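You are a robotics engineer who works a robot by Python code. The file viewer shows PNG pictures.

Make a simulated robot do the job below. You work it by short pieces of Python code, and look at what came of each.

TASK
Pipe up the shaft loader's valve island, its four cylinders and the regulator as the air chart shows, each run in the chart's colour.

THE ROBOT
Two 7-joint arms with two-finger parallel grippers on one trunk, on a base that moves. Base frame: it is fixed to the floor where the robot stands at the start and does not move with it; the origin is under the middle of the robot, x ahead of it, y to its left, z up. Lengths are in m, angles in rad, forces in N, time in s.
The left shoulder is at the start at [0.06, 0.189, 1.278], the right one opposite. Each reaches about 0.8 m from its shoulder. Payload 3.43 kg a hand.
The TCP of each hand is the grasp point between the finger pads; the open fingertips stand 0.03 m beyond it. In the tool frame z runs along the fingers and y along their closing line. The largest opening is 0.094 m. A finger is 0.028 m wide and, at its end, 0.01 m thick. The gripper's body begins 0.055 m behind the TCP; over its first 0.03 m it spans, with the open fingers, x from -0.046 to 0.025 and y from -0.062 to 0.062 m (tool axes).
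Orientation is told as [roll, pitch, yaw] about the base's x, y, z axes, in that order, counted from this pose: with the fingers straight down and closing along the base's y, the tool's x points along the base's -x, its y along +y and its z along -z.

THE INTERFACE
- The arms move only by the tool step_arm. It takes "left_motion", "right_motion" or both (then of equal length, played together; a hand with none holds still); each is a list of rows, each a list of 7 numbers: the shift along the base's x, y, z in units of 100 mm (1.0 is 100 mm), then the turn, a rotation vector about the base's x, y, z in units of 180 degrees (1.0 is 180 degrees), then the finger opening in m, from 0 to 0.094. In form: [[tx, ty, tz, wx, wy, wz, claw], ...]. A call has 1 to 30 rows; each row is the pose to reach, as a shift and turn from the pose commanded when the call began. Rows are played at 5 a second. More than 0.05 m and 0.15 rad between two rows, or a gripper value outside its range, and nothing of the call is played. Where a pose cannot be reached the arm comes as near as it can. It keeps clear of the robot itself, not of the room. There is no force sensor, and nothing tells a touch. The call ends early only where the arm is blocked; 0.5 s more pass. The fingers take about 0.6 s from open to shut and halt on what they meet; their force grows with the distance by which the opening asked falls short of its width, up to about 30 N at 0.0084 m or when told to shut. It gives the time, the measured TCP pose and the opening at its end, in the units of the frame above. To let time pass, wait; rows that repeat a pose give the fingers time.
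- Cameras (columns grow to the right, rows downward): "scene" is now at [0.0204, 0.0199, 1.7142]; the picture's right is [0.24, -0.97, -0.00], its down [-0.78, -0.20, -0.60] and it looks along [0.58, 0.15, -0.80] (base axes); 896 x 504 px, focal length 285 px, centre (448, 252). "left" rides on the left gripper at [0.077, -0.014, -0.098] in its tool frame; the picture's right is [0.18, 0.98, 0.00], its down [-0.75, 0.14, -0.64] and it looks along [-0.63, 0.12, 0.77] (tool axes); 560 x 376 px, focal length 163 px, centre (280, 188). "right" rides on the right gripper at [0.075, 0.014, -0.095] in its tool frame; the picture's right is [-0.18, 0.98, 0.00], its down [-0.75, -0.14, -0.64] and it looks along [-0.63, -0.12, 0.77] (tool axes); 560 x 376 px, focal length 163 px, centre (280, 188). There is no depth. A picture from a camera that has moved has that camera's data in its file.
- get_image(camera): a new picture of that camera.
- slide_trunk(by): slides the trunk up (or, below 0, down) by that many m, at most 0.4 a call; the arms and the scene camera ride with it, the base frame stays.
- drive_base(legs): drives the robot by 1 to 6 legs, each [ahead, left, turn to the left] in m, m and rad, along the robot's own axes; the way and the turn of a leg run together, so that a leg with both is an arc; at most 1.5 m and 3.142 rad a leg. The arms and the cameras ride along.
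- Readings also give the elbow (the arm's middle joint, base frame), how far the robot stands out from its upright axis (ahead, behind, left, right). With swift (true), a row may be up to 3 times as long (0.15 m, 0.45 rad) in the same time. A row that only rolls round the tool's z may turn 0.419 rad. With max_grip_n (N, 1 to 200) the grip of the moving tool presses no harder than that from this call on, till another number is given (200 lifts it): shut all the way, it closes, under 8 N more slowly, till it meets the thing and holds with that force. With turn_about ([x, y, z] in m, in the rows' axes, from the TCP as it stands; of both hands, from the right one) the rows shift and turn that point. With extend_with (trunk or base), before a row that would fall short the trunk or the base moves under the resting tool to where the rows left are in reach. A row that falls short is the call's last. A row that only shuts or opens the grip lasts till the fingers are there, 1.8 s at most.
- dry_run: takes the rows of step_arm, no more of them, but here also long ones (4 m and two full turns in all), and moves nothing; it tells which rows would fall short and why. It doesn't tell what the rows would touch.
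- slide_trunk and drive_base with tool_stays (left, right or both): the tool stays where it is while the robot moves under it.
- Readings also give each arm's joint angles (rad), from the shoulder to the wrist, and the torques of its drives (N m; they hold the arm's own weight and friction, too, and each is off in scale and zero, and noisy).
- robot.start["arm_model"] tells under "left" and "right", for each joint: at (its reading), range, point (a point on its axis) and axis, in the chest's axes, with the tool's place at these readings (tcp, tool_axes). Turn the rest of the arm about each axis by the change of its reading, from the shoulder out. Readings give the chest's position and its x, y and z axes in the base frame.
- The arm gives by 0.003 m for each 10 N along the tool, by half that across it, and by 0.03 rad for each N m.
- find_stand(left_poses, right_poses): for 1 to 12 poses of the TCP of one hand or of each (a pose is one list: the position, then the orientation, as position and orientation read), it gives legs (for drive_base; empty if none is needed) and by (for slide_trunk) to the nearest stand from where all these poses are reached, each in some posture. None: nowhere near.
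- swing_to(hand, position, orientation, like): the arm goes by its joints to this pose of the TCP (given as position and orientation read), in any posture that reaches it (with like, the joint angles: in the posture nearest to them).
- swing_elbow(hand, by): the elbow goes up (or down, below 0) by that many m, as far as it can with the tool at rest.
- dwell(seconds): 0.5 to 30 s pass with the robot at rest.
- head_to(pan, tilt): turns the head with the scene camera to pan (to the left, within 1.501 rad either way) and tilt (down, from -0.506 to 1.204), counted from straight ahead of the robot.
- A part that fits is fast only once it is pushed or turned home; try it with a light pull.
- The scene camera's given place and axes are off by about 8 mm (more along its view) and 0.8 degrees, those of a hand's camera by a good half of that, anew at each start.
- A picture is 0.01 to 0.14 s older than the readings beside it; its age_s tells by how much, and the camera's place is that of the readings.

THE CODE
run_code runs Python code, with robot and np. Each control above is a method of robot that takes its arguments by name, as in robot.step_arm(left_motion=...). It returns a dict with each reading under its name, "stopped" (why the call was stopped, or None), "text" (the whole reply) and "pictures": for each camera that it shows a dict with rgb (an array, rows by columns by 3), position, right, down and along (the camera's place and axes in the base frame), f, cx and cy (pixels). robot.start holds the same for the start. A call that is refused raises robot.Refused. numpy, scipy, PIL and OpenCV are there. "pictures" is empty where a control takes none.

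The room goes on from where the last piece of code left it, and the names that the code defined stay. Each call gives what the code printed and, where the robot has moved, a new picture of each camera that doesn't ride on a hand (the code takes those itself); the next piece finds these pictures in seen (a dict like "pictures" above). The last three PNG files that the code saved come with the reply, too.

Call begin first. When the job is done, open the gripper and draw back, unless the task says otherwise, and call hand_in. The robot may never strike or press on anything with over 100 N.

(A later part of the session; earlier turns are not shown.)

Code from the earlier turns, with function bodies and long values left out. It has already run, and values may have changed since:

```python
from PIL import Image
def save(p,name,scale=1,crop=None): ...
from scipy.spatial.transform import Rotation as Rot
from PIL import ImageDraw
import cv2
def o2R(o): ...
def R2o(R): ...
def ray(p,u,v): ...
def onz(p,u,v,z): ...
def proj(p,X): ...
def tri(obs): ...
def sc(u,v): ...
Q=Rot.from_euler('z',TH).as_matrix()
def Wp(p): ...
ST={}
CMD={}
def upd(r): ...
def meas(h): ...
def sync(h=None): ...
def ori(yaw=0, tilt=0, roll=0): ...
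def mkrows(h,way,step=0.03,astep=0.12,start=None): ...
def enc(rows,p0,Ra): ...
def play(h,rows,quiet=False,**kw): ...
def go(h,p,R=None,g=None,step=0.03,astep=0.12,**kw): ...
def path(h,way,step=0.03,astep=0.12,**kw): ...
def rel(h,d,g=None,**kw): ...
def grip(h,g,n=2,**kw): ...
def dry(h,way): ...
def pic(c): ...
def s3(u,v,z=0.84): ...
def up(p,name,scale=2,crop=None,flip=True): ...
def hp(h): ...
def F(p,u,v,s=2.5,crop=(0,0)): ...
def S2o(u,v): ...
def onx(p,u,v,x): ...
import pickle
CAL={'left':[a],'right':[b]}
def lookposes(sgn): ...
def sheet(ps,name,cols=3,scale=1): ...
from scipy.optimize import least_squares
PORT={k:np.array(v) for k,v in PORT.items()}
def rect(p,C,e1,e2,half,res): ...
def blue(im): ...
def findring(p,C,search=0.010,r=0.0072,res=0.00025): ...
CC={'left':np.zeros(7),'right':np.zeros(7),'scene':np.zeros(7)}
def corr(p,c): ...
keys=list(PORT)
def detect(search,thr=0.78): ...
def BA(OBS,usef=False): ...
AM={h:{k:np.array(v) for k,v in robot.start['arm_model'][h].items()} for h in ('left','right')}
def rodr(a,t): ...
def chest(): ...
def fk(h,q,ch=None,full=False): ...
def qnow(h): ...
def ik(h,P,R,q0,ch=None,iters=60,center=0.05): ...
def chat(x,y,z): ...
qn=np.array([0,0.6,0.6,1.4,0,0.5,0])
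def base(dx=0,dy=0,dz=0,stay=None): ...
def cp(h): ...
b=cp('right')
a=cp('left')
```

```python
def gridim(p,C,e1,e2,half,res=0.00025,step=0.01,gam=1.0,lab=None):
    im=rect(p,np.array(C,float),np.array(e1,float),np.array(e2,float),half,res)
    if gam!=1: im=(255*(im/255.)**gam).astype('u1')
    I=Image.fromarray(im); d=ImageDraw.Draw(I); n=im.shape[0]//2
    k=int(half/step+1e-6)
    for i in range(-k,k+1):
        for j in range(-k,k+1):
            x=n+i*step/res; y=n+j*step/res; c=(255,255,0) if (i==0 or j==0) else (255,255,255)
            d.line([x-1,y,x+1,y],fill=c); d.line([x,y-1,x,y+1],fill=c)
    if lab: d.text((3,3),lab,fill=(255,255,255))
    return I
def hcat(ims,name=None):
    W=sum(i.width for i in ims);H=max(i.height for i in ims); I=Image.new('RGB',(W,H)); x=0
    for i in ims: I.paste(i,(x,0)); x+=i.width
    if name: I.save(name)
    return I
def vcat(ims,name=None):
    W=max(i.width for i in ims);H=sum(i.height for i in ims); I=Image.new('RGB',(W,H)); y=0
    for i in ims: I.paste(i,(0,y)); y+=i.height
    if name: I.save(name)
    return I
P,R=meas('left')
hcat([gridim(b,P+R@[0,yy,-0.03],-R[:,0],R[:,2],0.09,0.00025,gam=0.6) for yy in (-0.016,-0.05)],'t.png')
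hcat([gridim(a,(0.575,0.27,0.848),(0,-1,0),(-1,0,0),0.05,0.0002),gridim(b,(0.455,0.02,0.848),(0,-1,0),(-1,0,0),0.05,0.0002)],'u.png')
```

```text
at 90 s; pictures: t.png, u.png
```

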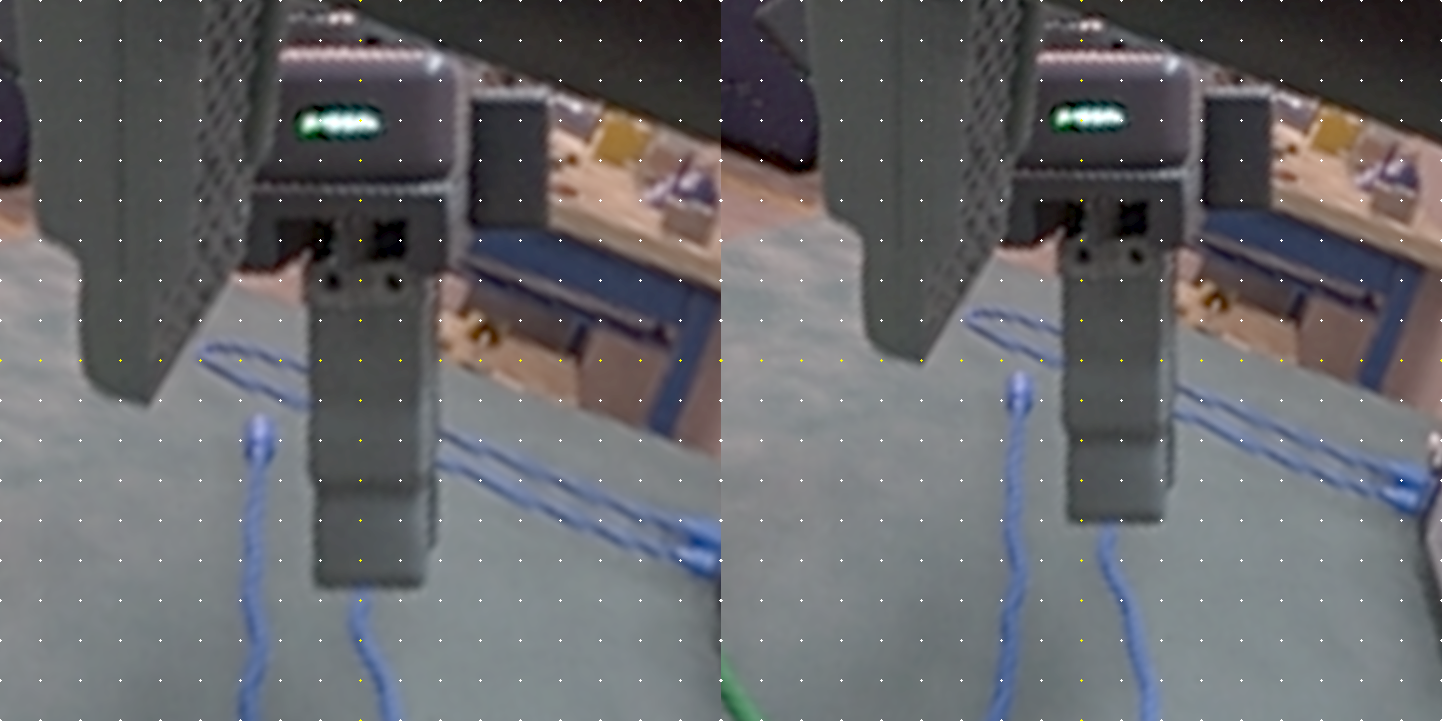

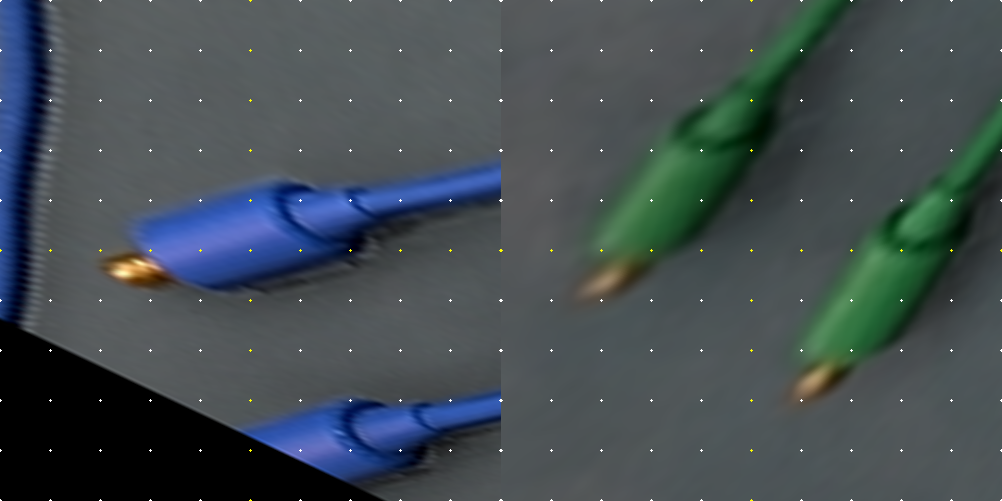

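```python
def bestq(h,P,R,ch=None):
    best=None
    for q7 in (-2.2,0,2.2):
        q0=qn.copy(); q0[6]=q7
        q,e,mg=ik(h,np.array(P,float),R,q0,ch)
        sc=e*50+0.1*abs(q[4])+max(0,0.3-mg)
        if best is None or sc<best[0]: best=(sc,q,e,mg)
    return best[1:]
def swing(h,P,R,q=None):
    if q is None:
        q,e,mg=bestq(h,P,R); print('plan',np.round(q,2),round(e,4),round(mg,2))
    r=upd(robot.swing_to(hand=h,position=[float(x) for x in Q@np.array(P,float)],orientation=[float(x) for x in R2o(Q@R)],like=[float(x) for x in q]))
    if r['stopped']: print('SWING',r['stopped']); sync(h)
    else: CMD[h]=(np.array(P,float),R)
    print(h,meas(h)[0],qnow(h))
def can(h,way,step=0.04,astep=0.15,v=False):
    rows=mkrows(h,way,step,astep)
    if len(rows)>30: rows=mkrows(h,way,step*2.5,astep*2.5)[:30]
    r=robot.dry_run(**{h+'_motion':enc(rows,*CMD[h])})
    ok='every row is in reach' in r['text']
    if v and not ok: print(r['text'])
    return ok
go('right',(0.55,-0.5,1.05),ori(0,10))
swing('left',(0.55,0.1,1.02),ori(0,10))
def look2(sgn):
    yc=-0.12
    L=[(0.68,0.2,0.93,0,10,0),(0.66,0.25,0.93,45,15,0),(0.64,0.33,0.97,60,15,0),(0.66,0.36,0.95,20,10,0),(0.64,0.40,1.0,-20,15,0),(0.66,0.32,1.0,-55,25,0),(0.66,0.2,0.94,-70,20,0),(0.68,0.1,0.95,-45,10,0),(0.67,0.1,0.99,0,10,25),(0.67,0.2,0.99,0,10,-25),(0.66,0.05,0.95,50,15,0),(0.66,-0.05,0.95,70,10,0),(0.68,-0.05,0.92,0,0,0),(0.66,-0.1,1.0,0,15,0),(0.66,-0.15,0.95,-30,15,0),(0.6,0.0,0.97,-10,10,0),(0.66,0.15,1.03,0,10,0)]
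    return [((x,yc+sgn*y,z),ori(sgn*yw,t,sgn*ro)) for x,y,z,yw,t,ro in L]
grip('left',0.094)
for P,R in look2(1):
    if can('left',[(P,R)]):
        if go('left',P,R): CAL['left'].append(hp('left'))
    else: print('skip',P)
go('left',(0.55,0.27,1.05),ori(0,10)); print(qnow('left'))
```

```text
right at [ 0.5497 -0.5019  1.0472] err mm [-0.3 -1.9 -2.8] ang 0.005 gap 0.0941
plan [ 0.08  0.16  0.49  2.03  0.05  0.29 -0.13] 0.0 0.47
left [0.5512 0.1004 1.0206] [ 0.075  0.159  0.476  2.047  0.058  0.284 -0.136]
left at [0.5509 0.1006 1.0207] err mm [0.9 0.6 0.7] ang 0.0048 gap 0.0941
left at [0.6818 0.0816 0.9287] err mm [ 1.8  1.6 -1.3] ang 0.006 gap 0.0941
left at [0.6601 0.1307 0.9297] err mm [ 0.1  0.7 -0.3] ang 0.0022 gap 0.0941
left at [0.6408 0.2106 0.9694] err mm [ 0.8  0.6 -0.6] ang 0.0025 gap 0.0941
left at [0.657  0.2402 0.9494] err mm [-3.   0.2 -0.6] ang 0.0012 gap 0.0941
left at [0.6413 0.2806 0.9992] err mm [ 1.3  0.6 -0.8] ang 0.0017 gap 0.0941
left at [0.6609 0.1987 0.9995] err mm [ 0.9 -1.3 -0.5] ang 0.0045 gap 0.0941
left at [0.6601 0.0814 0.94  ] err mm [0.1 1.4 0. ] ang 0.0058 gap 0.0941
left at [ 0.6804 -0.0203  0.9488] err mm [ 0.4 -0.3 -1.2] ang 0.0007 gap 0.0941
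left at [ 0.6682 -0.0206  0.9905] err mm [-1.8 -0.6  0.5] ang 0.0054 gap 0.0941
left at [0.6719 0.079  0.989 ] err mm [ 1.9 -1.  -1. ] ang 0.0054 gap 0.0941
left at [ 0.659  -0.0706  0.9492] err mm [-1.  -0.6 -0.8] ang 0.0036 gap 0.0941
left at [ 0.6577 -0.1694  0.9488] err mm [-2.3  0.6 -1.2] ang 0.0026 gap 0.0941
left at [ 0.6818 -0.1711  0.9182] err mm [ 1.8 -1.1 -1.8] ang 0.0071 gap 0.0941
left at [ 0.66   -0.2195  0.9966] err mm [-0.   0.5 -3.4] ang 0.0024 gap 0.0941
left at [ 0.6582 -0.27    0.9502] err mm [-1.8 -0.   0.2] ang 0.0041 gap 0.0941
left at [ 0.6008 -0.1227  0.9683] err mm [ 0.8 -2.7 -1.7] ang 0.0043 gap 0.0941
left at [0.6609 0.0281 1.0276] err mm [ 0.9 -1.9 -2.4] ang 0.0075 gap 0.0941
left at [0.5515 0.2683 1.049 ] err mm [ 1.5 -1.7 -1. ] ang 0.0068 gap 0.0941
[ 0.567  0.269  0.382  1.852  0.204  0.504 -0.745]
at 130 s; pictures: scene
```

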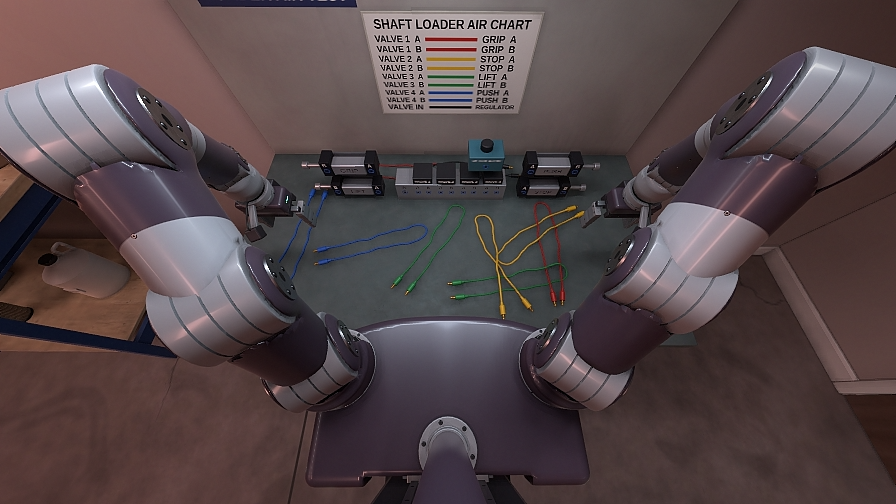

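```python
for P,R in look2(-1):
    if can('right',[(P,R)]):
        if go('right',P,R): CAL['right'].append(hp('right'))
    else: print('skip',P)
go('right',(0.55,-0.5,1.05),ori(0,10)); print(qnow('right'))
import warnings; warnings.filterwarnings('ignore')
for it,s in enumerate((0.008,0.005)):
    OBS=detect(s); cc,P,r=BA(OBS); CC.update(cc); PORT.update(P)
for k in keys: print(k,PORT[k],sum(o[2]==k for o in OBS))
cc2,P2,r2=BA(OBS,True)
for h in CAL:
    for i in range(len(CAL[h])):
        m=[j for j,o in enumerate(OBS) if o[0]==h and o[1]==i]
        print(h,i,len(m),r[m].mean(0),r[m].std(0))
```

```text
right at [ 0.6802 -0.3221  0.929 ] err mm [ 0.2 -2.1 -1. ] ang 0.0046 gap 0.0941
right at [ 0.6603 -0.3711  0.9297] err mm [ 0.3 -1.1 -0.3] ang 0.007 gap 0.0941
right at [ 0.6397 -0.4493  0.9696] err mm [-0.3  0.7 -0.4] ang 0.0083 gap 0.0941
right at [ 0.6613 -0.4805  0.95  ] err mm [ 1.3 -0.5  0. ] ang 0.0047 gap 0.0941
right at [ 0.6394 -0.5196  1.0003] err mm [-0.6  0.4  0.3] ang 0.0026 gap 0.0941
right at [ 0.658  -0.4387  1.0008] err mm [-2.   1.3  0.8] ang 0.0071 gap 0.0941
right at [ 0.6595 -0.3196  0.9401] err mm [-0.5  0.4  0.1] ang 0.0025 gap 0.0941
right at [ 0.6791 -0.2183  0.9483] err mm [-0.9  1.7 -1.7] ang 0.0064 gap 0.0941
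right at [ 0.6705 -0.2194  0.9892] err mm [ 0.5  0.6 -0.8] ang 0.0041 gap 0.0941
right at [ 0.6683 -0.3223  0.9901] err mm [-1.7 -2.3  0.1] ang 0.0085 gap 0.0941
right at [ 0.6607 -0.1695  0.95  ] err mm [0.7 0.5 0. ] ang 0.0078 gap 0.0941
right at [ 0.6593 -0.0673  0.9492] err mm [-0.7  2.7 -0.8] ang 0.0083 gap 0.0941
right at [ 0.6782 -0.0701  0.9192] err mm [-1.8 -0.1 -0.8] ang 0.0058 gap 0.0941
right at [ 0.6592 -0.0193  1.0005] err mm [-0.8  0.7  0.5] ang 0.006 gap 0.0941
right at [0.6596 0.0295 0.9514] err mm [-0.4 -0.5  1.4] ang 0.0045 gap 0.0941
right at [ 0.5969 -0.1187  0.9674] err mm [-3.1  1.3 -2.6] ang 0.0054 gap 0.0941
right at [ 0.66   -0.2697  1.0286] err mm [-0.   0.3 -1.4] ang 0.0025 gap 0.0941
right at [ 0.5507 -0.5019  1.0473] err mm [ 0.7 -1.9 -2.7] ang 0.0031 gap 0.0941
[ 0.595  0.391  0.168  1.976  0.208  0.469 -0.77 ]
n 270 rms 0.615297683955379 max 2.9085726515267254 {'left': array([ 0.0025,  0.0031, -0.0029, -0.0008,  0.0027,  0.0001,  0.    ]), 'right': array([-0.0035,  0.0016, -0.0141, -0.0057,  0.0058, -0.0027,  0.    ])}
n 271 rms 0.6228381454438726 max 2.57633672819631 {'left': array([ 0.0026,  0.003 , -0.0029, -0.0008,  0.0028,  0.    , -0.    ]), 'right': array([-0.0034,  0.0017, -0.0141, -0.0052,  0.006 , -0.0032, -0.    ])}
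IN [0.7647 0.0244 0.8799] 22
1A [ 0.7643 -0.0184  0.8801] 25
1B [ 0.7638 -0.0526  0.8802] 23
2A [ 0.7636 -0.0916  0.8801] 21
2B [ 0.7635 -0.1254  0.8802] 25
3A [ 0.7634 -0.1644  0.8801] 22
3B [ 0.7633 -0.1982  0.8801] 24
4A [ 0.7631 -0.2372  0.8801] 21
4B [ 0.7624 -0.2712  0.8805] 20
LA [0.7645 0.1118 0.8804] 12
LB [0.765  0.2417 0.8804] 4
GA [0.7644 0.1121 0.9758] 9
GB [0.7663 0.2419 0.9749] 4
SA [ 0.7624 -0.3586  0.8798] 12
SB [ 0.7615 -0.4879  0.8805] 3
PA [ 0.7611 -0.3588  0.9758] 12
PB [ 0.7607 -0.4879  0.9758] 7
REG [ 0.7636 -0.2242  0.9949] 5
n 271 rms 0.618745034092517 max 2.9815684638730318 {'left': array([ 0.0026,  0.0033, -0.0043, -0.0002,  0.0027, -0.    ,  0.0078]), 'right': array([-0.0032,  0.002 , -0.0145, -0.0048,  0.0055, -0.0032,  0.0022])}
left 0 8 [0.191  0.6542] [0.2085 0.2078]
left 1 5 [0.6578 0.1956] [0.2236 0.1202]
left 2 5 [0.4924 0.9286] [0.2526 0.1497]
left 3 7 [0.2864 0.821 ] [0.2091 0.1274]
left 4 0 [nan nan] [nan nan]
left 5 7 [-0.7624 -0.7237] [0.3411 0.0998]
left 6 11 [-0.2898  0.1889] [0.348  0.1738]
left 7 12 [0.263  0.3181] [0.2859 0.0737]
left 8 8 [0.8653 0.3628] [0.493  0.2907]
left 9 7 [-0.1893 -0.0651] [0.2805 0.0804]
left 10 6 [ 0.3843 -0.3046] [0.1855 0.1385]
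left 11 2 [-0.6185 -2.181 ] [0.3943 0.3747]
left 12 1 [ 0.7346 -0.2754] [0. 0.]
left 13 3 [-0.3524 -0.1635] [0.4495 0.4517]
left 14 0 [nan nan] [nan nan]
left 15 2 [-0.5013 -0.542 ] [0.1125 0.1637]
left 16 3 [-0.7961 -0.2312] [0.3581 0.1143]
left 17 6 [-1.1052 -0.0631] [0.5105 0.1056]
left 18 5 [-0.1969  0.0167] [0.1941 0.1903]
left 19 5 [ 0.1035 -0.0318] [0.0669 0.0874]
left 20 5 [-0.6351 -0.9286] [0.4624 0.4878]
left 21 3 [-0.202  -2.1125] [0.0598 0.3419]
left 22 2 [ 0.0497 -0.3423] [0.2632 0.1081]
left 23 8 [ 0.4585 -0.0918] [0.2633 0.2735]
left 24 6 [0.0734 0.2837] [0.1692 0.057 ]
left 25 8 [-0.5079 -0.5163] [0.2407 0.1342]
left 26 6 [ 0.2421 -0.4799] [0.1844 0.1644]
right 0 10 [-0.8291  0.5558] [0.3448 0.1737]
right 1 5 [ 0.1835 -0.1649] [0.2817 0.0196]
right 2 5 [-0.3072 -1.0958] [0.2984 0.1579]
right 3 10 [ 0.8558 -0.3692] [0.4293 0.1524]
right 4 0 [nan nan] [nan nan]
right 5 6 [ 0.2056 -0.3217] [0.4855 0.4617]
right 6 11 [ 0.1037 -0.3798] [0.2936 0.4814]
right 7 6 [0.7452 0.1776] [0.4088 0.2425]
right 8 6 [0.4851 0.2106] [0.2772 0.1891]
right 9 2 [ 0.0942 -1.7109] [0.0117 0.1245]
right 10 2 [0.023  0.1708] [0.0121 0.0821]
right 11 4 [-0.5563  0.9478] [0.3267 0.1323]
right 12 0 [nan nan] [nan nan]
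right 13 2 [-0.0422 -0.4671] [0.0455 0.4437]
right 14 3 [ 0.7582 -0.1327] [0.6075 0.2156]
right 15 6 [0.7193 0.644 ] [0.4091 0.0745]
right 16 7 [0.3003 0.1976] [0.2095 0.0753]
right 17 3 [-0.4691  0.2454] [0.1428 0.148 ]
right 18 7 [-0.9834 -0.8982] [0.6779 0.109 ]
right 19 3 [-0.0378 -1.8971] [0.1924 0.4469]
right 20 3 [-0.0135  0.2403] [0.3293 0.3709]
right 21 8 [-0.268   0.3407] [0.1416 0.1649]
right 22 7 [-0.6192  0.2813] [0.1659 0.0974]
right 23 7 [-0.0745 -0.1795] [0.3109 0.0763]
right 24 7 [-0.0563  0.0121] [0.105 0.104]
at 164 s; pictures: scene
```

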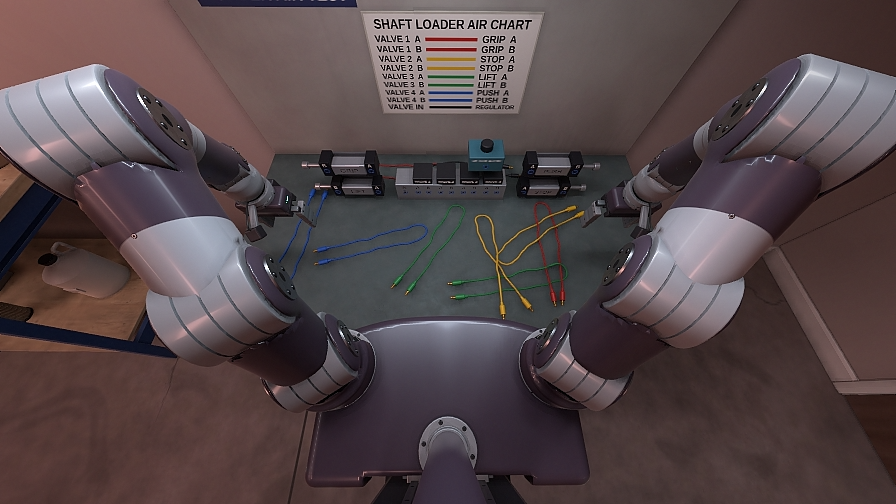

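```python
from scipy.sparse import lil_matrix
def BA2(OBS,usek=1,usef=0,sp=0.001,sr=0.003,usec=0):
    imgs=sorted(set((o[0],o[1]) for o in OBS)); ii={k:i for i,k in enumerate(imgs)}
    nI=len(imgs); nK=len(keys)
    Ms=np.array([np.stack([CAL[h][i][k] for k in('right','down','along')],1) for h,i in imgs]); Ps=np.array([CAL[h][i]['position'] for h,i in imgs])
    hs=np.array([h=='right' for h,i in imgs]).astype(int)
    oi=np.array([ii[o[0],o[1]] for o in OBS]); ok=np.array([keys.index(o[2]) for o in OBS]); uv=np.array([o[3] for o in OBS])
    def res(x,raw=False):
        c=x[:20].reshape(2,10); P=x[20:20+3*nK].reshape(-1,3); d=x[20+3*nK:].reshape(-1,6)
        ci=c[hs]
        pos=Ps+np.einsum('nij,nj->ni',Ms,ci[:,:3]+d[:,:3]); M=Ms@Rot.from_rotvec(ci[:,3:6]+d[:,3:]).as_matrix()
        X=np.einsum('nji,nj->ni',M[oi],P[ok]-pos[oi]); n=X[:,:2]/X[:,2:]; r2=(n**2).sum(1,keepdims=True); co=ci[oi]
        pr=[280,188]+usec*co[:,8:10]*100+162.8*(1+usef*co[:,6:7])*n*(1+usek*co[:,7:8]*r2)
        if raw: return pr-uv,c,P,d
        return np.r_[((pr-uv)/0.12).ravel(),(d[:,:3]/sp).ravel(),(d[:,3:]/sr).ravel(),(c[:,:3]/0.01).ravel(),c[:,6:].ravel()]
    x0=np.r_[CC['left'],0,0,0,CC['right'],0,0,0,np.concatenate([PORT[k] for k in keys]),np.zeros(6*nI)]
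    s=least_squares(res,x0,loss='soft_l1',f_scale=2,x_scale=0.001,max_nfev=30)
    r,c,P,d=res(s.x,True)
    print('cost',round(s.cost),'rms',r.std(),'pose sd',d.std(0)); print(c)
    return r,c,P,d,imgs
o1=BA2(OBS,0); o2=BA2(OBS,1); o3=BA2(OBS,1,1)
for k,P1,P2 in zip(keys,o1[2],o2[2]): print(k,P1,P2)
```

```text
cost 43 rms 0.027153521513234944 pose sd [0.0005 0.0006 0.0006 0.001  0.0008 0.001 ]
[[ 0.0031  0.0033 -0.0028  0.001   0.0004 -0.0006 -0.      0.     -0.     -0.    ]
 [-0.0035  0.0013 -0.0137 -0.0071  0.0051 -0.0021  0.     -0.      0.      0.    ]]
cost 43 rms 0.026962023196747405 pose sd [0.0005 0.0006 0.0006 0.001  0.0008 0.001 ]
[[ 0.0031  0.0033 -0.0029  0.0009  0.0006 -0.0006 -0.     -0.0001 -0.      0.    ]
 [-0.0035  0.0013 -0.0137 -0.0072  0.0048 -0.0021  0.     -0.0002 -0.      0.    ]]
cost 43 rms 0.026845601108850443 pose sd [0.0005 0.0006 0.0006 0.001  0.0008 0.001 ]
[[ 0.0031  0.0033 -0.0026  0.0008  0.0007 -0.0007 -0.0012 -0.0003  0.      0.    ]
 [-0.0035  0.0012 -0.0135 -0.0073  0.0048 -0.0021 -0.0011 -0.0004 -0.      0.    ]]
IN [0.765  0.0244 0.88  ] [0.765  0.0244 0.8801]
1A [ 0.7647 -0.0187  0.88  ] [ 0.7647 -0.0187  0.8801]
1B [ 0.7645 -0.0528  0.8801] [ 0.7645 -0.0527  0.8801]
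2A [ 0.7642 -0.0918  0.8801] [ 0.7643 -0.0918  0.8802]
2B [ 0.764  -0.1258  0.8802] [ 0.764  -0.1258  0.8802]
3A [ 0.7637 -0.1649  0.8802] [ 0.7637 -0.1649  0.8802]
3B [ 0.7635 -0.1989  0.8802] [ 0.7635 -0.1989  0.8803]
4A [ 0.7632 -0.2379  0.8802] [ 0.7632 -0.238   0.8803]
4B [ 0.763  -0.272   0.8803] [ 0.763  -0.272   0.8804]
LA [0.7652 0.1114 0.8799] [0.7652 0.1114 0.88  ]
LB [0.7659 0.2414 0.8798] [0.7658 0.2414 0.8799]
GA [0.7654 0.1115 0.9752] [0.7653 0.1115 0.9753]
GB [0.7661 0.2414 0.9751] [0.766  0.2415 0.9752]
SA [ 0.7621 -0.359   0.8804] [ 0.7621 -0.359   0.8804]
SB [ 0.761  -0.4886  0.8809] [ 0.7609 -0.4887  0.881 ]
PA [ 0.7621 -0.359   0.9754] [ 0.762  -0.3591  0.9755]
PB [ 0.761  -0.4886  0.9756] [ 0.7609 -0.4886  0.9757]
REG [ 0.7632 -0.224   0.9951] [ 0.7632 -0.224   0.9952]
at 164 s; pictures: none, as the robot has not moved
```

```python
r_,c_,P_,d_,imgs_=o1
CC['left']=np.r_[c_[0,:6],0]; CC['right']=np.r_[c_[1,:6],0]
for k,P1 in zip(keys,P_): PORT[k]=P1.copy()
USED=set()
def refine(q,search=0.004,v=False,thr=0.78):
    ob=[]
    for k in keys:
        if k in USED: continue
        d=PORT[k]-q['position']
        if np.linalg.norm(d)>0.5 or d[0]/np.linalg.norm(d)<0.35: continue
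        f=findring(q,PORT[k],search,r=0.0073)
        if f and f[1]>thr: ob.append((k,f[0]))
    if not ob:
        q=dict(q); q['nring']=0; q['dpos']=np.zeros(3); return q
    def res(x):
        qq=corr(q,np.r_[x,0]); return np.r_[np.concatenate([(proj(qq,PORT[k])-uv)/0.1 for k,uv in ob]),x[:3]/0.0008,x[3:]/0.0015]
    s=least_squares(res,np.zeros(6),x_scale=0.001,loss='soft_l1',f_scale=3)
    qq=corr(q,np.r_[s.x,0]); qq['nring']=len(ob); qq['dpos']=qq['position']-q['position']
    if v: print('rings',[k for k,_ in ob],'dpos mm',np.round(qq['dpos']*1000,1),'drot',np.round(s.x[3:]*1000,1),'res',np.round(abs(s.fun[:-6]).max()*0.1,2))
    return qq
def cq(h,v=False): return refine(cp(h),v=v)
ims=[]
for h,i,k in (('left',8,'2B'),('left',10,'IN'),('right',7,'2A'),('right',1,'4A')):
    q=refine(corr(CAL[h][i],CC[h]),v=True)
    ims.append(gridim(q,PORT[k]-[0,0,0.03],(0,-1,0),(0,0,-1),0.04,0.0002,step=0.005,gam=0.7))
hcat(ims,'t.png')
# plane sweep of table
qa=refine(corr(CAL['left'][12],CC['left'])); qb=refine(corr(CAL['left'][13],CC['left']))
pickle.dump((CC,PORT),open('cal.pkl','wb'))
```

```text
rings ['IN', '1A', '1B', '3A', '3B', '4A', 'GA', 'SA', 'PA'] dpos mm [0.4 0.7 0. ] drot [-1.2  0.6  0.1] res 0.08
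rings ['IN', '2A', '2B', '3A', '3B', 'LA'] dpos mm [-0.1  0.3 -0.1] drot [-0.   0.5  0.8] res 0.08
rings ['IN', '2A', '2B', '3A', '3B', 'LA'] dpos mm [0.2 0.7 0.2] drot [0.1 1.4 1.4] res 0.06
rings ['2B', '3A', '3B', '4A', '4B'] dpos mm [ 0.1  0.6 -0.1] drot [-0.  -0.1 -0.5] res 0.03
at 164 s; pictures: t.png
```

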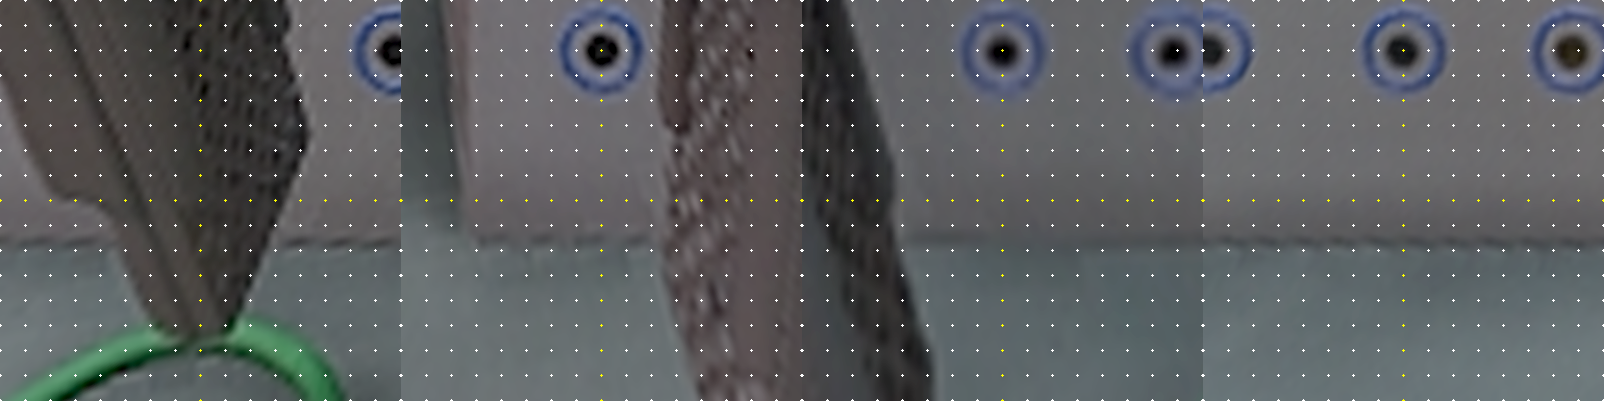

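```python
ZT=0.842
def tiph(t): return 0.03*np.cos(np.radians(t))+0.014*np.sin(np.radians(abs(t)))
def settle(h,P,R=None,tol=0.0004,n=3,g=None):
    # correct the command until the reading is at P,R
    for i in range(n):
        p,Rm=meas(h); e=np.array(P)-p
        er=Rot.from_matrix(R@Rm.T).as_rotvec() if R is not None else np.zeros(3)
        if np.linalg.norm(e)<tol and np.linalg.norm(er)<0.004: break
        if np.linalg.norm(e)>0.01: print('settle: far',e); break
        go(h,CMD[h][0]+e,Rot.from_rotvec(er).as_matrix()@CMD[h][1],g,quiet=True)
    return meas(h)[0]-P
go('left',(0.68,0.15,ZT+tiph(20)+0.02),ori(0,20),0.03)
go('left',(0.68,0.15,ZT+tiph(20)+0.006),ori(0,20),0.03)
print(qnow('left'))
for i in range(9):
    rel('left',(0,0,-0.001),quiet=True)
    p,R=meas('left'); q=cq('left')
    print(round(CMD['left'][0][2]-tiph(20),4),round((p+R@[0.014,0,0.03])[2],4),np.round(q['dpos']*1000,2),q['nring'],ST['left_joint torques'])
rel('left',(0,0,0.05))
```

```text
left at [0.6827 0.1489 0.8928] err mm [ 2.7 -1.1 -2.2] ang 0.0032 gap 0.0299
left at [0.6819 0.1496 0.88  ] err mm [ 1.9 -0.4 -1. ] ang 0.0022 gap 0.0299
[ 0.18   0.661  0.742  1.323  0.71   0.094 -0.883]
0.847 0.8463 [ 0.27 -0.04 -0.7 ] 4 [-0.6, -13.91, -8.57, -3.94, 0.0, -0.17, -0.26]
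0.846 0.8458 [ 1.16  0.09 -0.3 ] 4 [-0.91, -14.48, -8.49, -3.97, 0.09, -0.23, -0.26]
0.845 0.8457 [ 1.18 -0.04 -0.32] 4 [-0.69, -13.72, -8.6, -3.56, 0.0, -0.21, -0.26]
0.844 0.8426 [ 0.03  0.04 -0.26] 4 [-0.97, -14.73, -8.27, -4.0, 0.06, -0.29, -0.27]
0.843 0.8428 [ 0.28  1.12 -0.69] 4 [-0.48, -14.11, -8.35, -3.92, 0.05, -0.21, -0.28]
0.842 0.8407 [ 0.3   0.63 -0.31] 4 [-0.87, -14.17, -8.51, -4.03, 0.04, -0.26, -0.25]
0.841 0.84 [-0.49 -0.43 -0.56] 4 [-0.63, -14.05, -8.5, -4.0, 0.06, -0.15, -0.26]
0.84 0.8397 [-0.61 -0.23 -0.63] 4 [-1.08, -13.38, -8.09, -3.51, 0.02, -0.12, -0.24]
0.839 0.8397 [-0.58 -0.28 -0.6 ] 4 [-0.91, -13.6, -8.01, -3.21, 0.02, -0.03, -0.24]
left at [0.6798 0.1495 0.9223] err mm [-0.2 -0.5  0.3] ang 0.0052 gap 0.0299
at 172 s; pictures: scene
```

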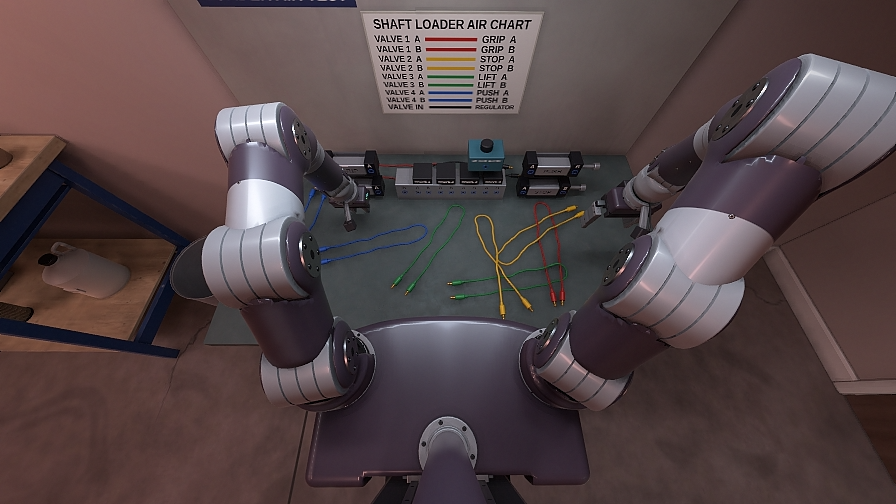

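```python
ZP=0.848   # plug axis height on the table
def dirv(psi): return np.array([np.cos(np.radians(psi)),np.sin(np.radians(psi)),0])
def gpose(Fr,psi,t=20,ahead=0.026,zc=0.8410):
    # Fr: sleeve front centre (x,y)
    P=np.array([Fr[0],Fr[1],0.])-ahead*dirv(psi); P[2]=zc+tiph(t); return P,ori(psi,t)
def turn(h,P,psi,t,psi0=None,**kw):
    # move with explicit yaw interpolation (no shortest-way wrap)
    p0,Ra=CMD[h]
    y0,t0=yawtilt(h) if psi0 is None else (psi0,yawtilt(h)[1])
    n=max(1,int(np.ceil(abs(psi-y0)/30)))
    way=[(p0+(np.array(P)-p0)*i/n,ori(y0+(psi-y0)*i/n,t0+(t-t0)*i/n)) for i in range(1,n+1)]
    return way
def yawtilt(h):
    R=CMD[h][1]; y=np.degrees(np.arctan2(-R[0,1],R[1,1])); d=dirv(y); t=np.degrees(np.arctan2(R[:,2]@d,-R[2,2]))
    q=qnow(h); s=1 if h=='left' else -1
    est=s*np.degrees(q[0]+q[6]+q[4]*np.cos(q[5]))
    y+=360*round((est-y)/360)
    return y,t
print(yawtilt('left'),yawtilt('right'))
P,R=gpose((0.450,0.044),147)
for tt in (20,):
    print(bestq('left',P,ori(147,tt)))
w=turn('left',(0.56,0.06,0.97),0,5)
path('left',w)
w=turn('left',P+[0,0,0.05],147,20)
if can('left',w,v=True):
    path('left',w); print(qnow('left'))
    a=cp('left'); up(a,'l.png',2)
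    gridim(a,(0.450,0.044,ZP),dirv(147-90),-dirv(147),0.06,0.00015).save('t.png')
```

```text
(np.float64(5.2548715041533265e-15), np.float64(20.000000000000007)) (np.float64(-4.307420522324512e-15), np.float64(10.000000000000005))
(array([-0.2657,  0.4029,  1.0532,  1.4315, -0.1886,  0.5953,  3.002 ]), np.float64(2.2551995736104522e-10), np.float64(0.0))
left at [0.5593 0.0581 0.9699] err mm [-0.7 -1.9 -0.1] ang 0.0057 gap 0.0299
left at [0.471  0.0285 0.9236] err mm [-0.8 -1.4 -0.4] ang 0.0036 gap 0.0299
[-0.269  0.302  0.923  1.609 -0.173  0.646  2.986]
at 179 s; pictures: scene, l.png, t.png
```

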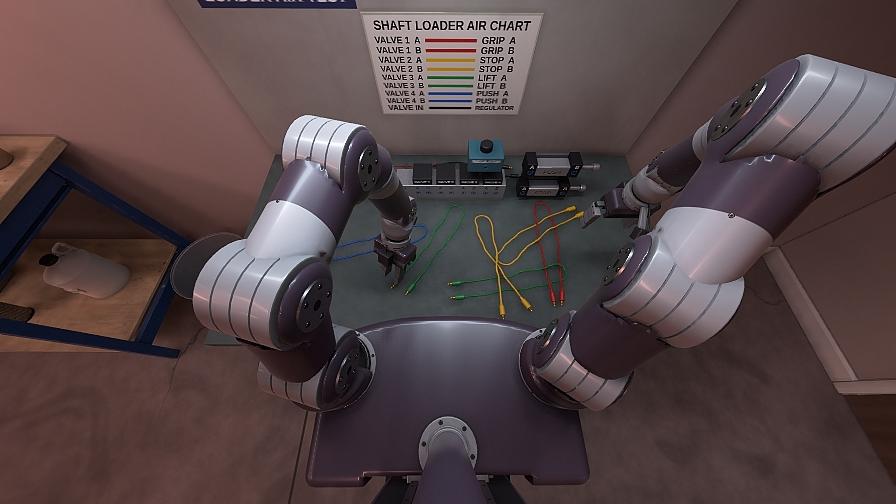

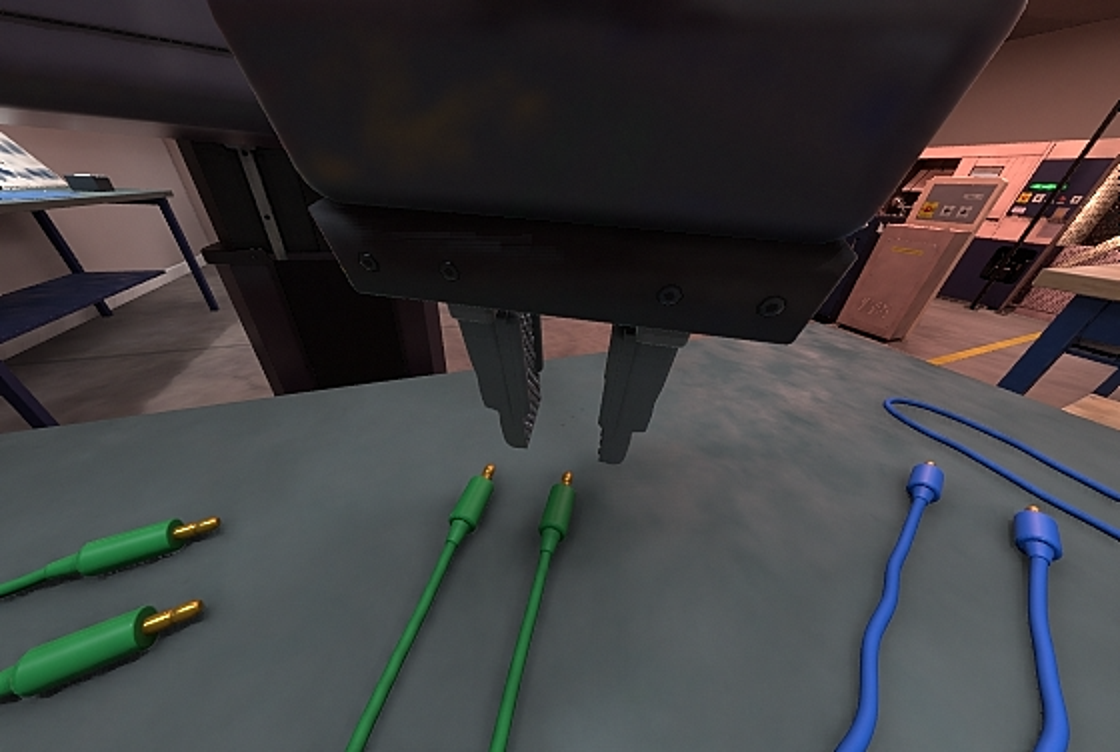

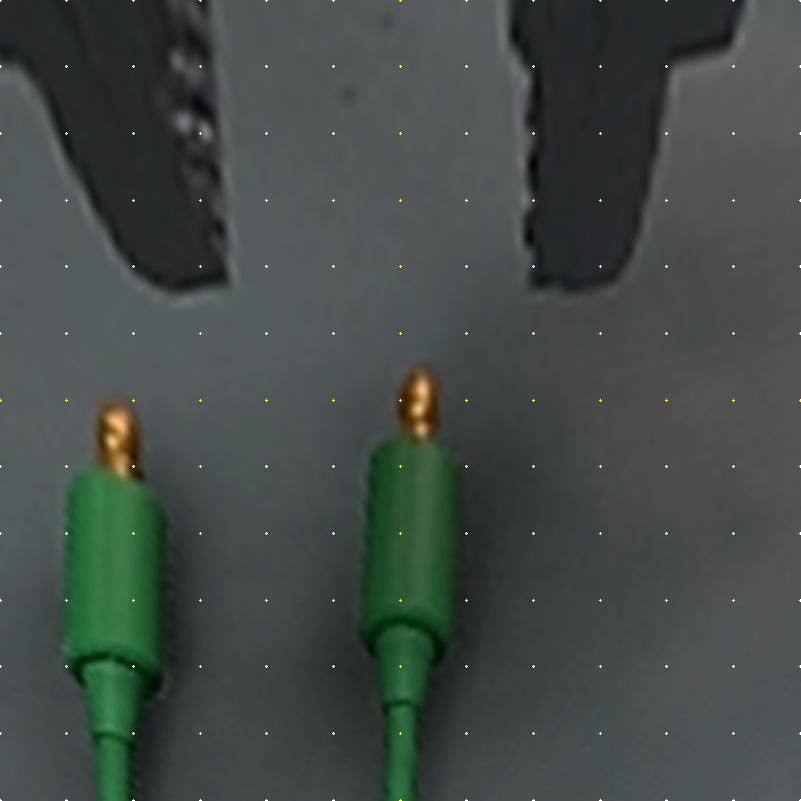

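```python
DIM=dict(L=0.028,r=0.007,tl=0.016,tr=0.0028)
def frame(d):
    d=d/np.linalg.norm(d); e1=np.cross([0,0,1.],d); e1/=np.linalg.norm(e1); return d,e1,np.cross(d,e1)
_an=np.linspace(0,2*np.pi,28,endpoint=False)
def plugparts(Fr,d,D=None):
    D=D or DIM; d,e1,e2=frame(d)
    def circ(s,r): return Fr+s*d+r*(np.cos(_an)[:,None]*e1+np.sin(_an)[:,None]*e2)
    r=D['r'];tr=D['tr']
    sleeve=np.vstack([circ(0,r-0.0005),circ(-0.0006,r),circ(-D['L']+0.0006,r),circ(-D['L'],r-0.0005)])
    relief=np.vstack([circ(-D['L'],0.0045),circ(-D['L']-0.012,0.003)])
    tip=np.vstack([circ(0,tr)]+[circ(D['tl']-tr+tr*np.sin(t),tr*np.cos(t)) for t in (0,0.5,1.0,1.4)])
    return sleeve,relief,tip
def colmap(rgb,col):
    f=rgb.astype('f4'); R_,G_,B_=f[...,0],f[...,1],f[...,2]; s=f.max(-1)+15
    if col=='green': v=(G_-np.maximum(R_,B_))/s; lo,hi=0.04,0.26
    elif col=='blue': v=(B_-np.maximum(R_,G_))/s; lo,hi=0.05,0.32
    elif col=='red': v=(R_-np.maximum(G_,B_)-0.8*np.maximum(G_-B_,0))/s; lo,hi=0.08,0.45
    elif col in('yellow','gold'): v=(np.minimum(R_,G_*1.3)-B_)/s; lo,hi=0.12,0.5
    elif col=='black': v=-f.max(-1)/np.percentile(f.max(-1),75); lo,hi=-0.8,-0.45
    return np.clip((v-lo)/(hi-lo),0,1)
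def render(p,Fr,d,roi,D=None,ss=6):
    u0,v0,u1,v1=roi; out=[]
    for pts in plugparts(Fr,d,D):
        uv=(proj(p,pts)-[u0,v0])*ss-0.5
        m=np.zeros(((v1-v0)*ss,(u1-u0)*ss),'u1'); hull=cv2.convexHull((uv*16).round().astype('i4'))
        cv2.fillConvexPoly(m,hull,255,cv2.LINE_8,4); out.append(m)
    sl,re,tp=out
    if (p['position']-Fr)@d>0: body=np.maximum(sl,re)&~tp
    else: body=np.maximum(sl,re); tp=tp&~body
    f=lambda m: cv2.GaussianBlur(cv2.resize(m.astype('f4')/255,(u1-u0,v1-v0),interpolation=cv2.INTER_AREA),(0,0),0.7)
    return f(body),f(tp)
def getroi(p,Fr,d,m=10):
    uv=proj(p,np.vstack(plugparts(Fr,d))); lo=np.floor(uv.min(0)-m).astype(int); hi=np.ceil(uv.max(0)+m).astype(int)
    return max(lo[0],0),max(lo[1],0),min(hi[0],560),min(hi[1],376)
def plugres(p,Fr,d,col,roi,D=None,blur=0,W=None):
    u0,v0,u1,v1=roi; rgb=p['rgb'][v0:v1,u0:u1]; b,t=render(p,Fr,d,roi,D)
    if col=='yellow': r=[np.clip(b+t,0,1)-colmap(rgb,col)]
    else: r=[b-colmap(rgb,col),t-colmap(rgb,'gold')*(1-colmap(rgb,col))]
    if W is not None: r=[x*W for x in r]
    if blur: r=[cv2.GaussianBlur(x,(0,0),blur) for x in r]
    return np.concatenate([x.ravel() for x in r])
def gn(fun,x0,steps,it=8):
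    x=np.array(x0,float); steps=np.array(steps,float); r=fun(x)
    for _ in range(it):
        J=np.stack([(fun(x+np.eye(len(x))[i]*steps)-fun(x-np.eye(len(x))[i]*steps))/2 for i in range(len(x))],1)
        dx=-np.linalg.solve(J.T@J+1e-3*np.eye(len(x)),J.T@r)
        for s in (2,1,0.5,0.25):
            r2=fun(x+s*dx*steps)
            if r2@r2<r@r: x=x+s*dx*steps; r=r2; break
        else: break
    return x,r
def fitlying(ps,Fr,psi,col,z=None,v=True):
    z=z or ZP; x=np.array([Fr[0],Fr[1],psi],float)
    for blur,m in ((3,12),(1,6),(0,4)):
        rois=[getroi(p,np.r_[x[:2],z],dirv(x[2]),m) for p in ps]
        x,r=gn(lambda x: np.concatenate([plugres(p,np.r_[x[:2],z],dirv(x[2]),col,roi,None,blur) for p,roi in zip(ps,rois)]),x,[0.0004,0.0004,1.0])
    if v: print('fit',x,'rms',round(float(r.std()),3))
    return x
def overlay(p,Fr,d,scale=6,m=14):
    u0,v0,u1,v1=getroi(p,Fr,d,m); im=cv2.resize(p['rgb'][v0:v1,u0:u1],None,fx=scale,fy=scale,interpolation=cv2.INTER_CUBIC)
    im=(255*(im/255.)**0.75).astype('u1')
    for pts in plugparts(Fr,d):
        uv=(proj(p,pts)-[u0,v0])*scale-0.5; cv2.polylines(im,[cv2.convexHull(uv.round().astype('i4'))],True,(255,255,255),1)
    return Image.fromarray(np.ascontiguousarray(im[::-1,::-1]))
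ims=[]
for (u,v),(u2,v2) in (((145,620),(20,680)),((176,535),(82,560)),((565,490),(553,532)),((483,484),(462,522))):
    A=onz(*F(a,u,v,2),ZP); B=onz(*F(a,u2,v2,2),ZP); psi=np.degrees(np.arctan2(*(A-B)[[1,0]]))
    x=fitlying([a],A,psi,'green')
    roi=getroi(a,np.r_[x[:2],ZP],dirv(x[2]),5)
    y,r=gn(lambda y: plugres(a,np.r_[y[:2],ZP],dirv(y[2]),'green',roi,dict(L=y[3],r=y[4],tl=y[5],tr=y[6])),np.r_[x,0.028,0.007,0.016,0.0028],[0.0004,0.0004,1,0.0004,0.0002,0.0004,0.0002])
    print(y,r.std()); ims.append(overlay(a,np.r_[x[:2],ZP],dirv(x[2]),5))
hcat(ims,'t.png')
```

```text
fit [ 0.4634 -0.1237 96.8694] rms 0.09
[ 0.4633 -0.1237 97.5515  0.0258  0.0071  0.0142  0.0031] 0.07031307
fit [ 0.422  -0.1324 96.5827] rms 0.104
[ 0.422  -0.1321 96.5473  0.0284  0.007   0.0141  0.0031] 0.09563127
fit [  0.4609   0.0396 143.8866] rms 0.123
[  0.4606   0.0398 143.84     0.0301   0.0069   0.0146   0.0028] 0.12010232
fit [  0.4406  -0.0004 146.0376] rms 0.113
[  0.4401  -0.0001 146.1534   0.0301   0.0069   0.0144   0.003 ] 0.11320175
at 179 s; pictures: t.png
```

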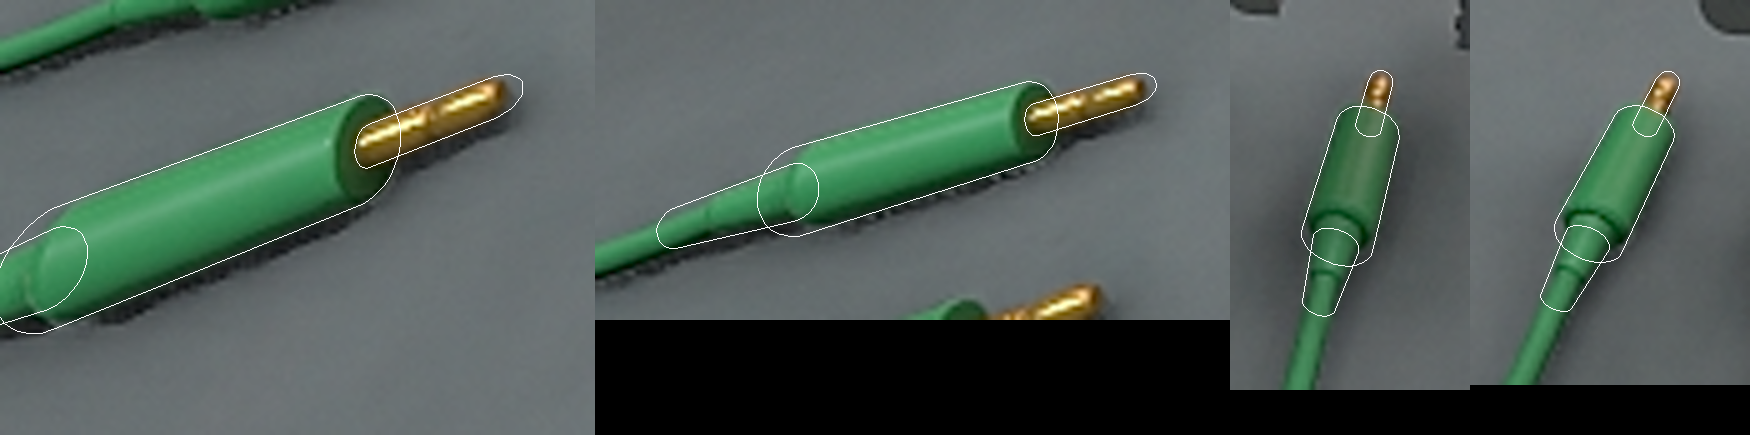

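```python
DIM.update(L=0.026,r=0.0067,tl=0.014,tr=0.0027)
def plugparts(Fr,d,D=None):
    D=D or DIM; d,e1,e2=frame(d)
    def circ(s,r): return Fr+s*d+r*(np.cos(_an)[:,None]*e1+np.sin(_an)[:,None]*e2)
    r=D['r'];tr=D['tr']
    sleeve=np.vstack([circ(0,r-0.0005),circ(-0.0006,r),circ(-D['L']+0.0006,r),circ(-D['L'],r-0.0005)])
    relief=np.vstack([circ(-D['L'],0.0042),circ(-D['L']-0.010,0.003),circ(-D['L']-0.018,0.0022)])
    tip=np.vstack([circ(0,tr),circ(D['tl']-0.0015,tr),circ(D['tl'],tr*0.5)])
    return sleeve,relief,tip
x=fitlying([a],(0.4609,0.0396),144,'green')
P,R=gpose(x[:2],x[2],20,0.0255)
print(can('left',[(P+[0,0,0.015],R),(P,R)],v=True))
go('left',P+[0,0,0.018],R,0.03,step=0.02)
a2=cp('left'); x2=fitlying([a2],x[:2],x[2],'green')
x=fitlying([a,a2],x[:2],x[2],'green')
P,R=gpose(x[:2],x[2],20,0.0255)
go('left',P+[0,0,0.003],R,0.03,step=0.01)
print(settle('left',P+[0,0,0.003],R,tol=0.001))
rel('left',(0,0,-0.003))
a3=cp('left'); x3=fitlying([a3],x[:2],x[2],'green')
print(qnow('left'),ST['left_joint torques'])
hcat([overlay(p,np.r_[x[:2],ZP],dirv(x[2]),6,30) for p in (a2,a3)],'t.png')
```

```text
fit [  0.4612   0.0394 144.0544] rms 0.122
True
left at [0.4807 0.025  0.8926] err mm [-1.1  0.5  0.6] ang 0.0041 gap 0.0299
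fit [  0.4611   0.039  143.9484] rms 0.131
fit [  0.461    0.0393 143.9688] rms 0.128
left at [0.4807 0.023  0.8776] err mm [-1.  -1.3  0.6] ang 0.0041 gap 0.0299
[-0.0003 -0.0012  0.    ]
left at [0.4806 0.0229 0.8743] err mm [-0.8 -1.3 -0.6] ang 0.0057 gap 0.0299
fit [  0.4604   0.0368 143.8345] rms 0.149
[-0.288  0.475  0.948  1.48  -0.213  0.574  2.995] [-0.7, -11.37, -6.96, -2.18, -0.09, 0.37, -0.22]
at 182 s; pictures: scene, t.png
```

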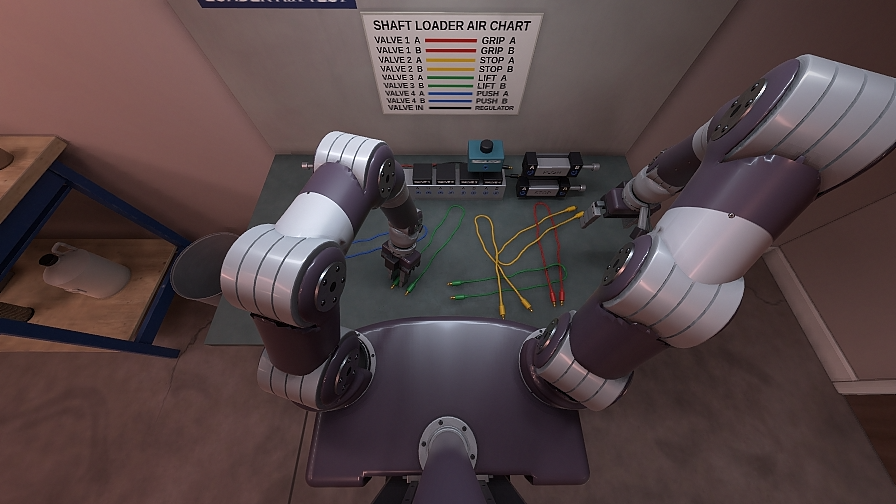

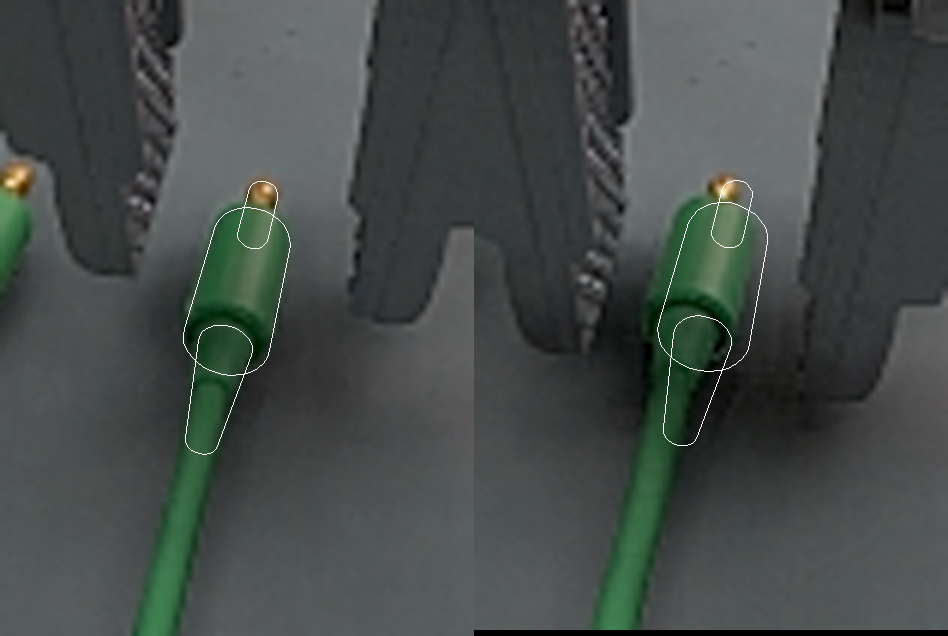

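```python
grip('left',0.0,3)
a4=cp('left')
rel('left',(0,0,0.04),step=0.015)
a5=cp('left')
def own(p,scale=6,box=(245,175,325,260)):
    return Image.fromarray((255*(p['rgb'][::-1,::-1]/255.)**0.75).astype('u1')).crop(box).resize(((box[2]-box[0])*scale,(box[3]-box[1])*scale),Image.BICUBIC)
hcat([own(a4),own(a5)],'t.png')
```

```text
left at [0.4807 0.0232 0.8747] err mm [-0.6 -1.  -0.2] ang 0.0063 gap 0.0125
left at [0.4823 0.0247 0.9143] err mm [ 1.   0.5 -0.6] ang 0.0054 gap 0.0125
at 184 s; pictures: scene, t.png
```

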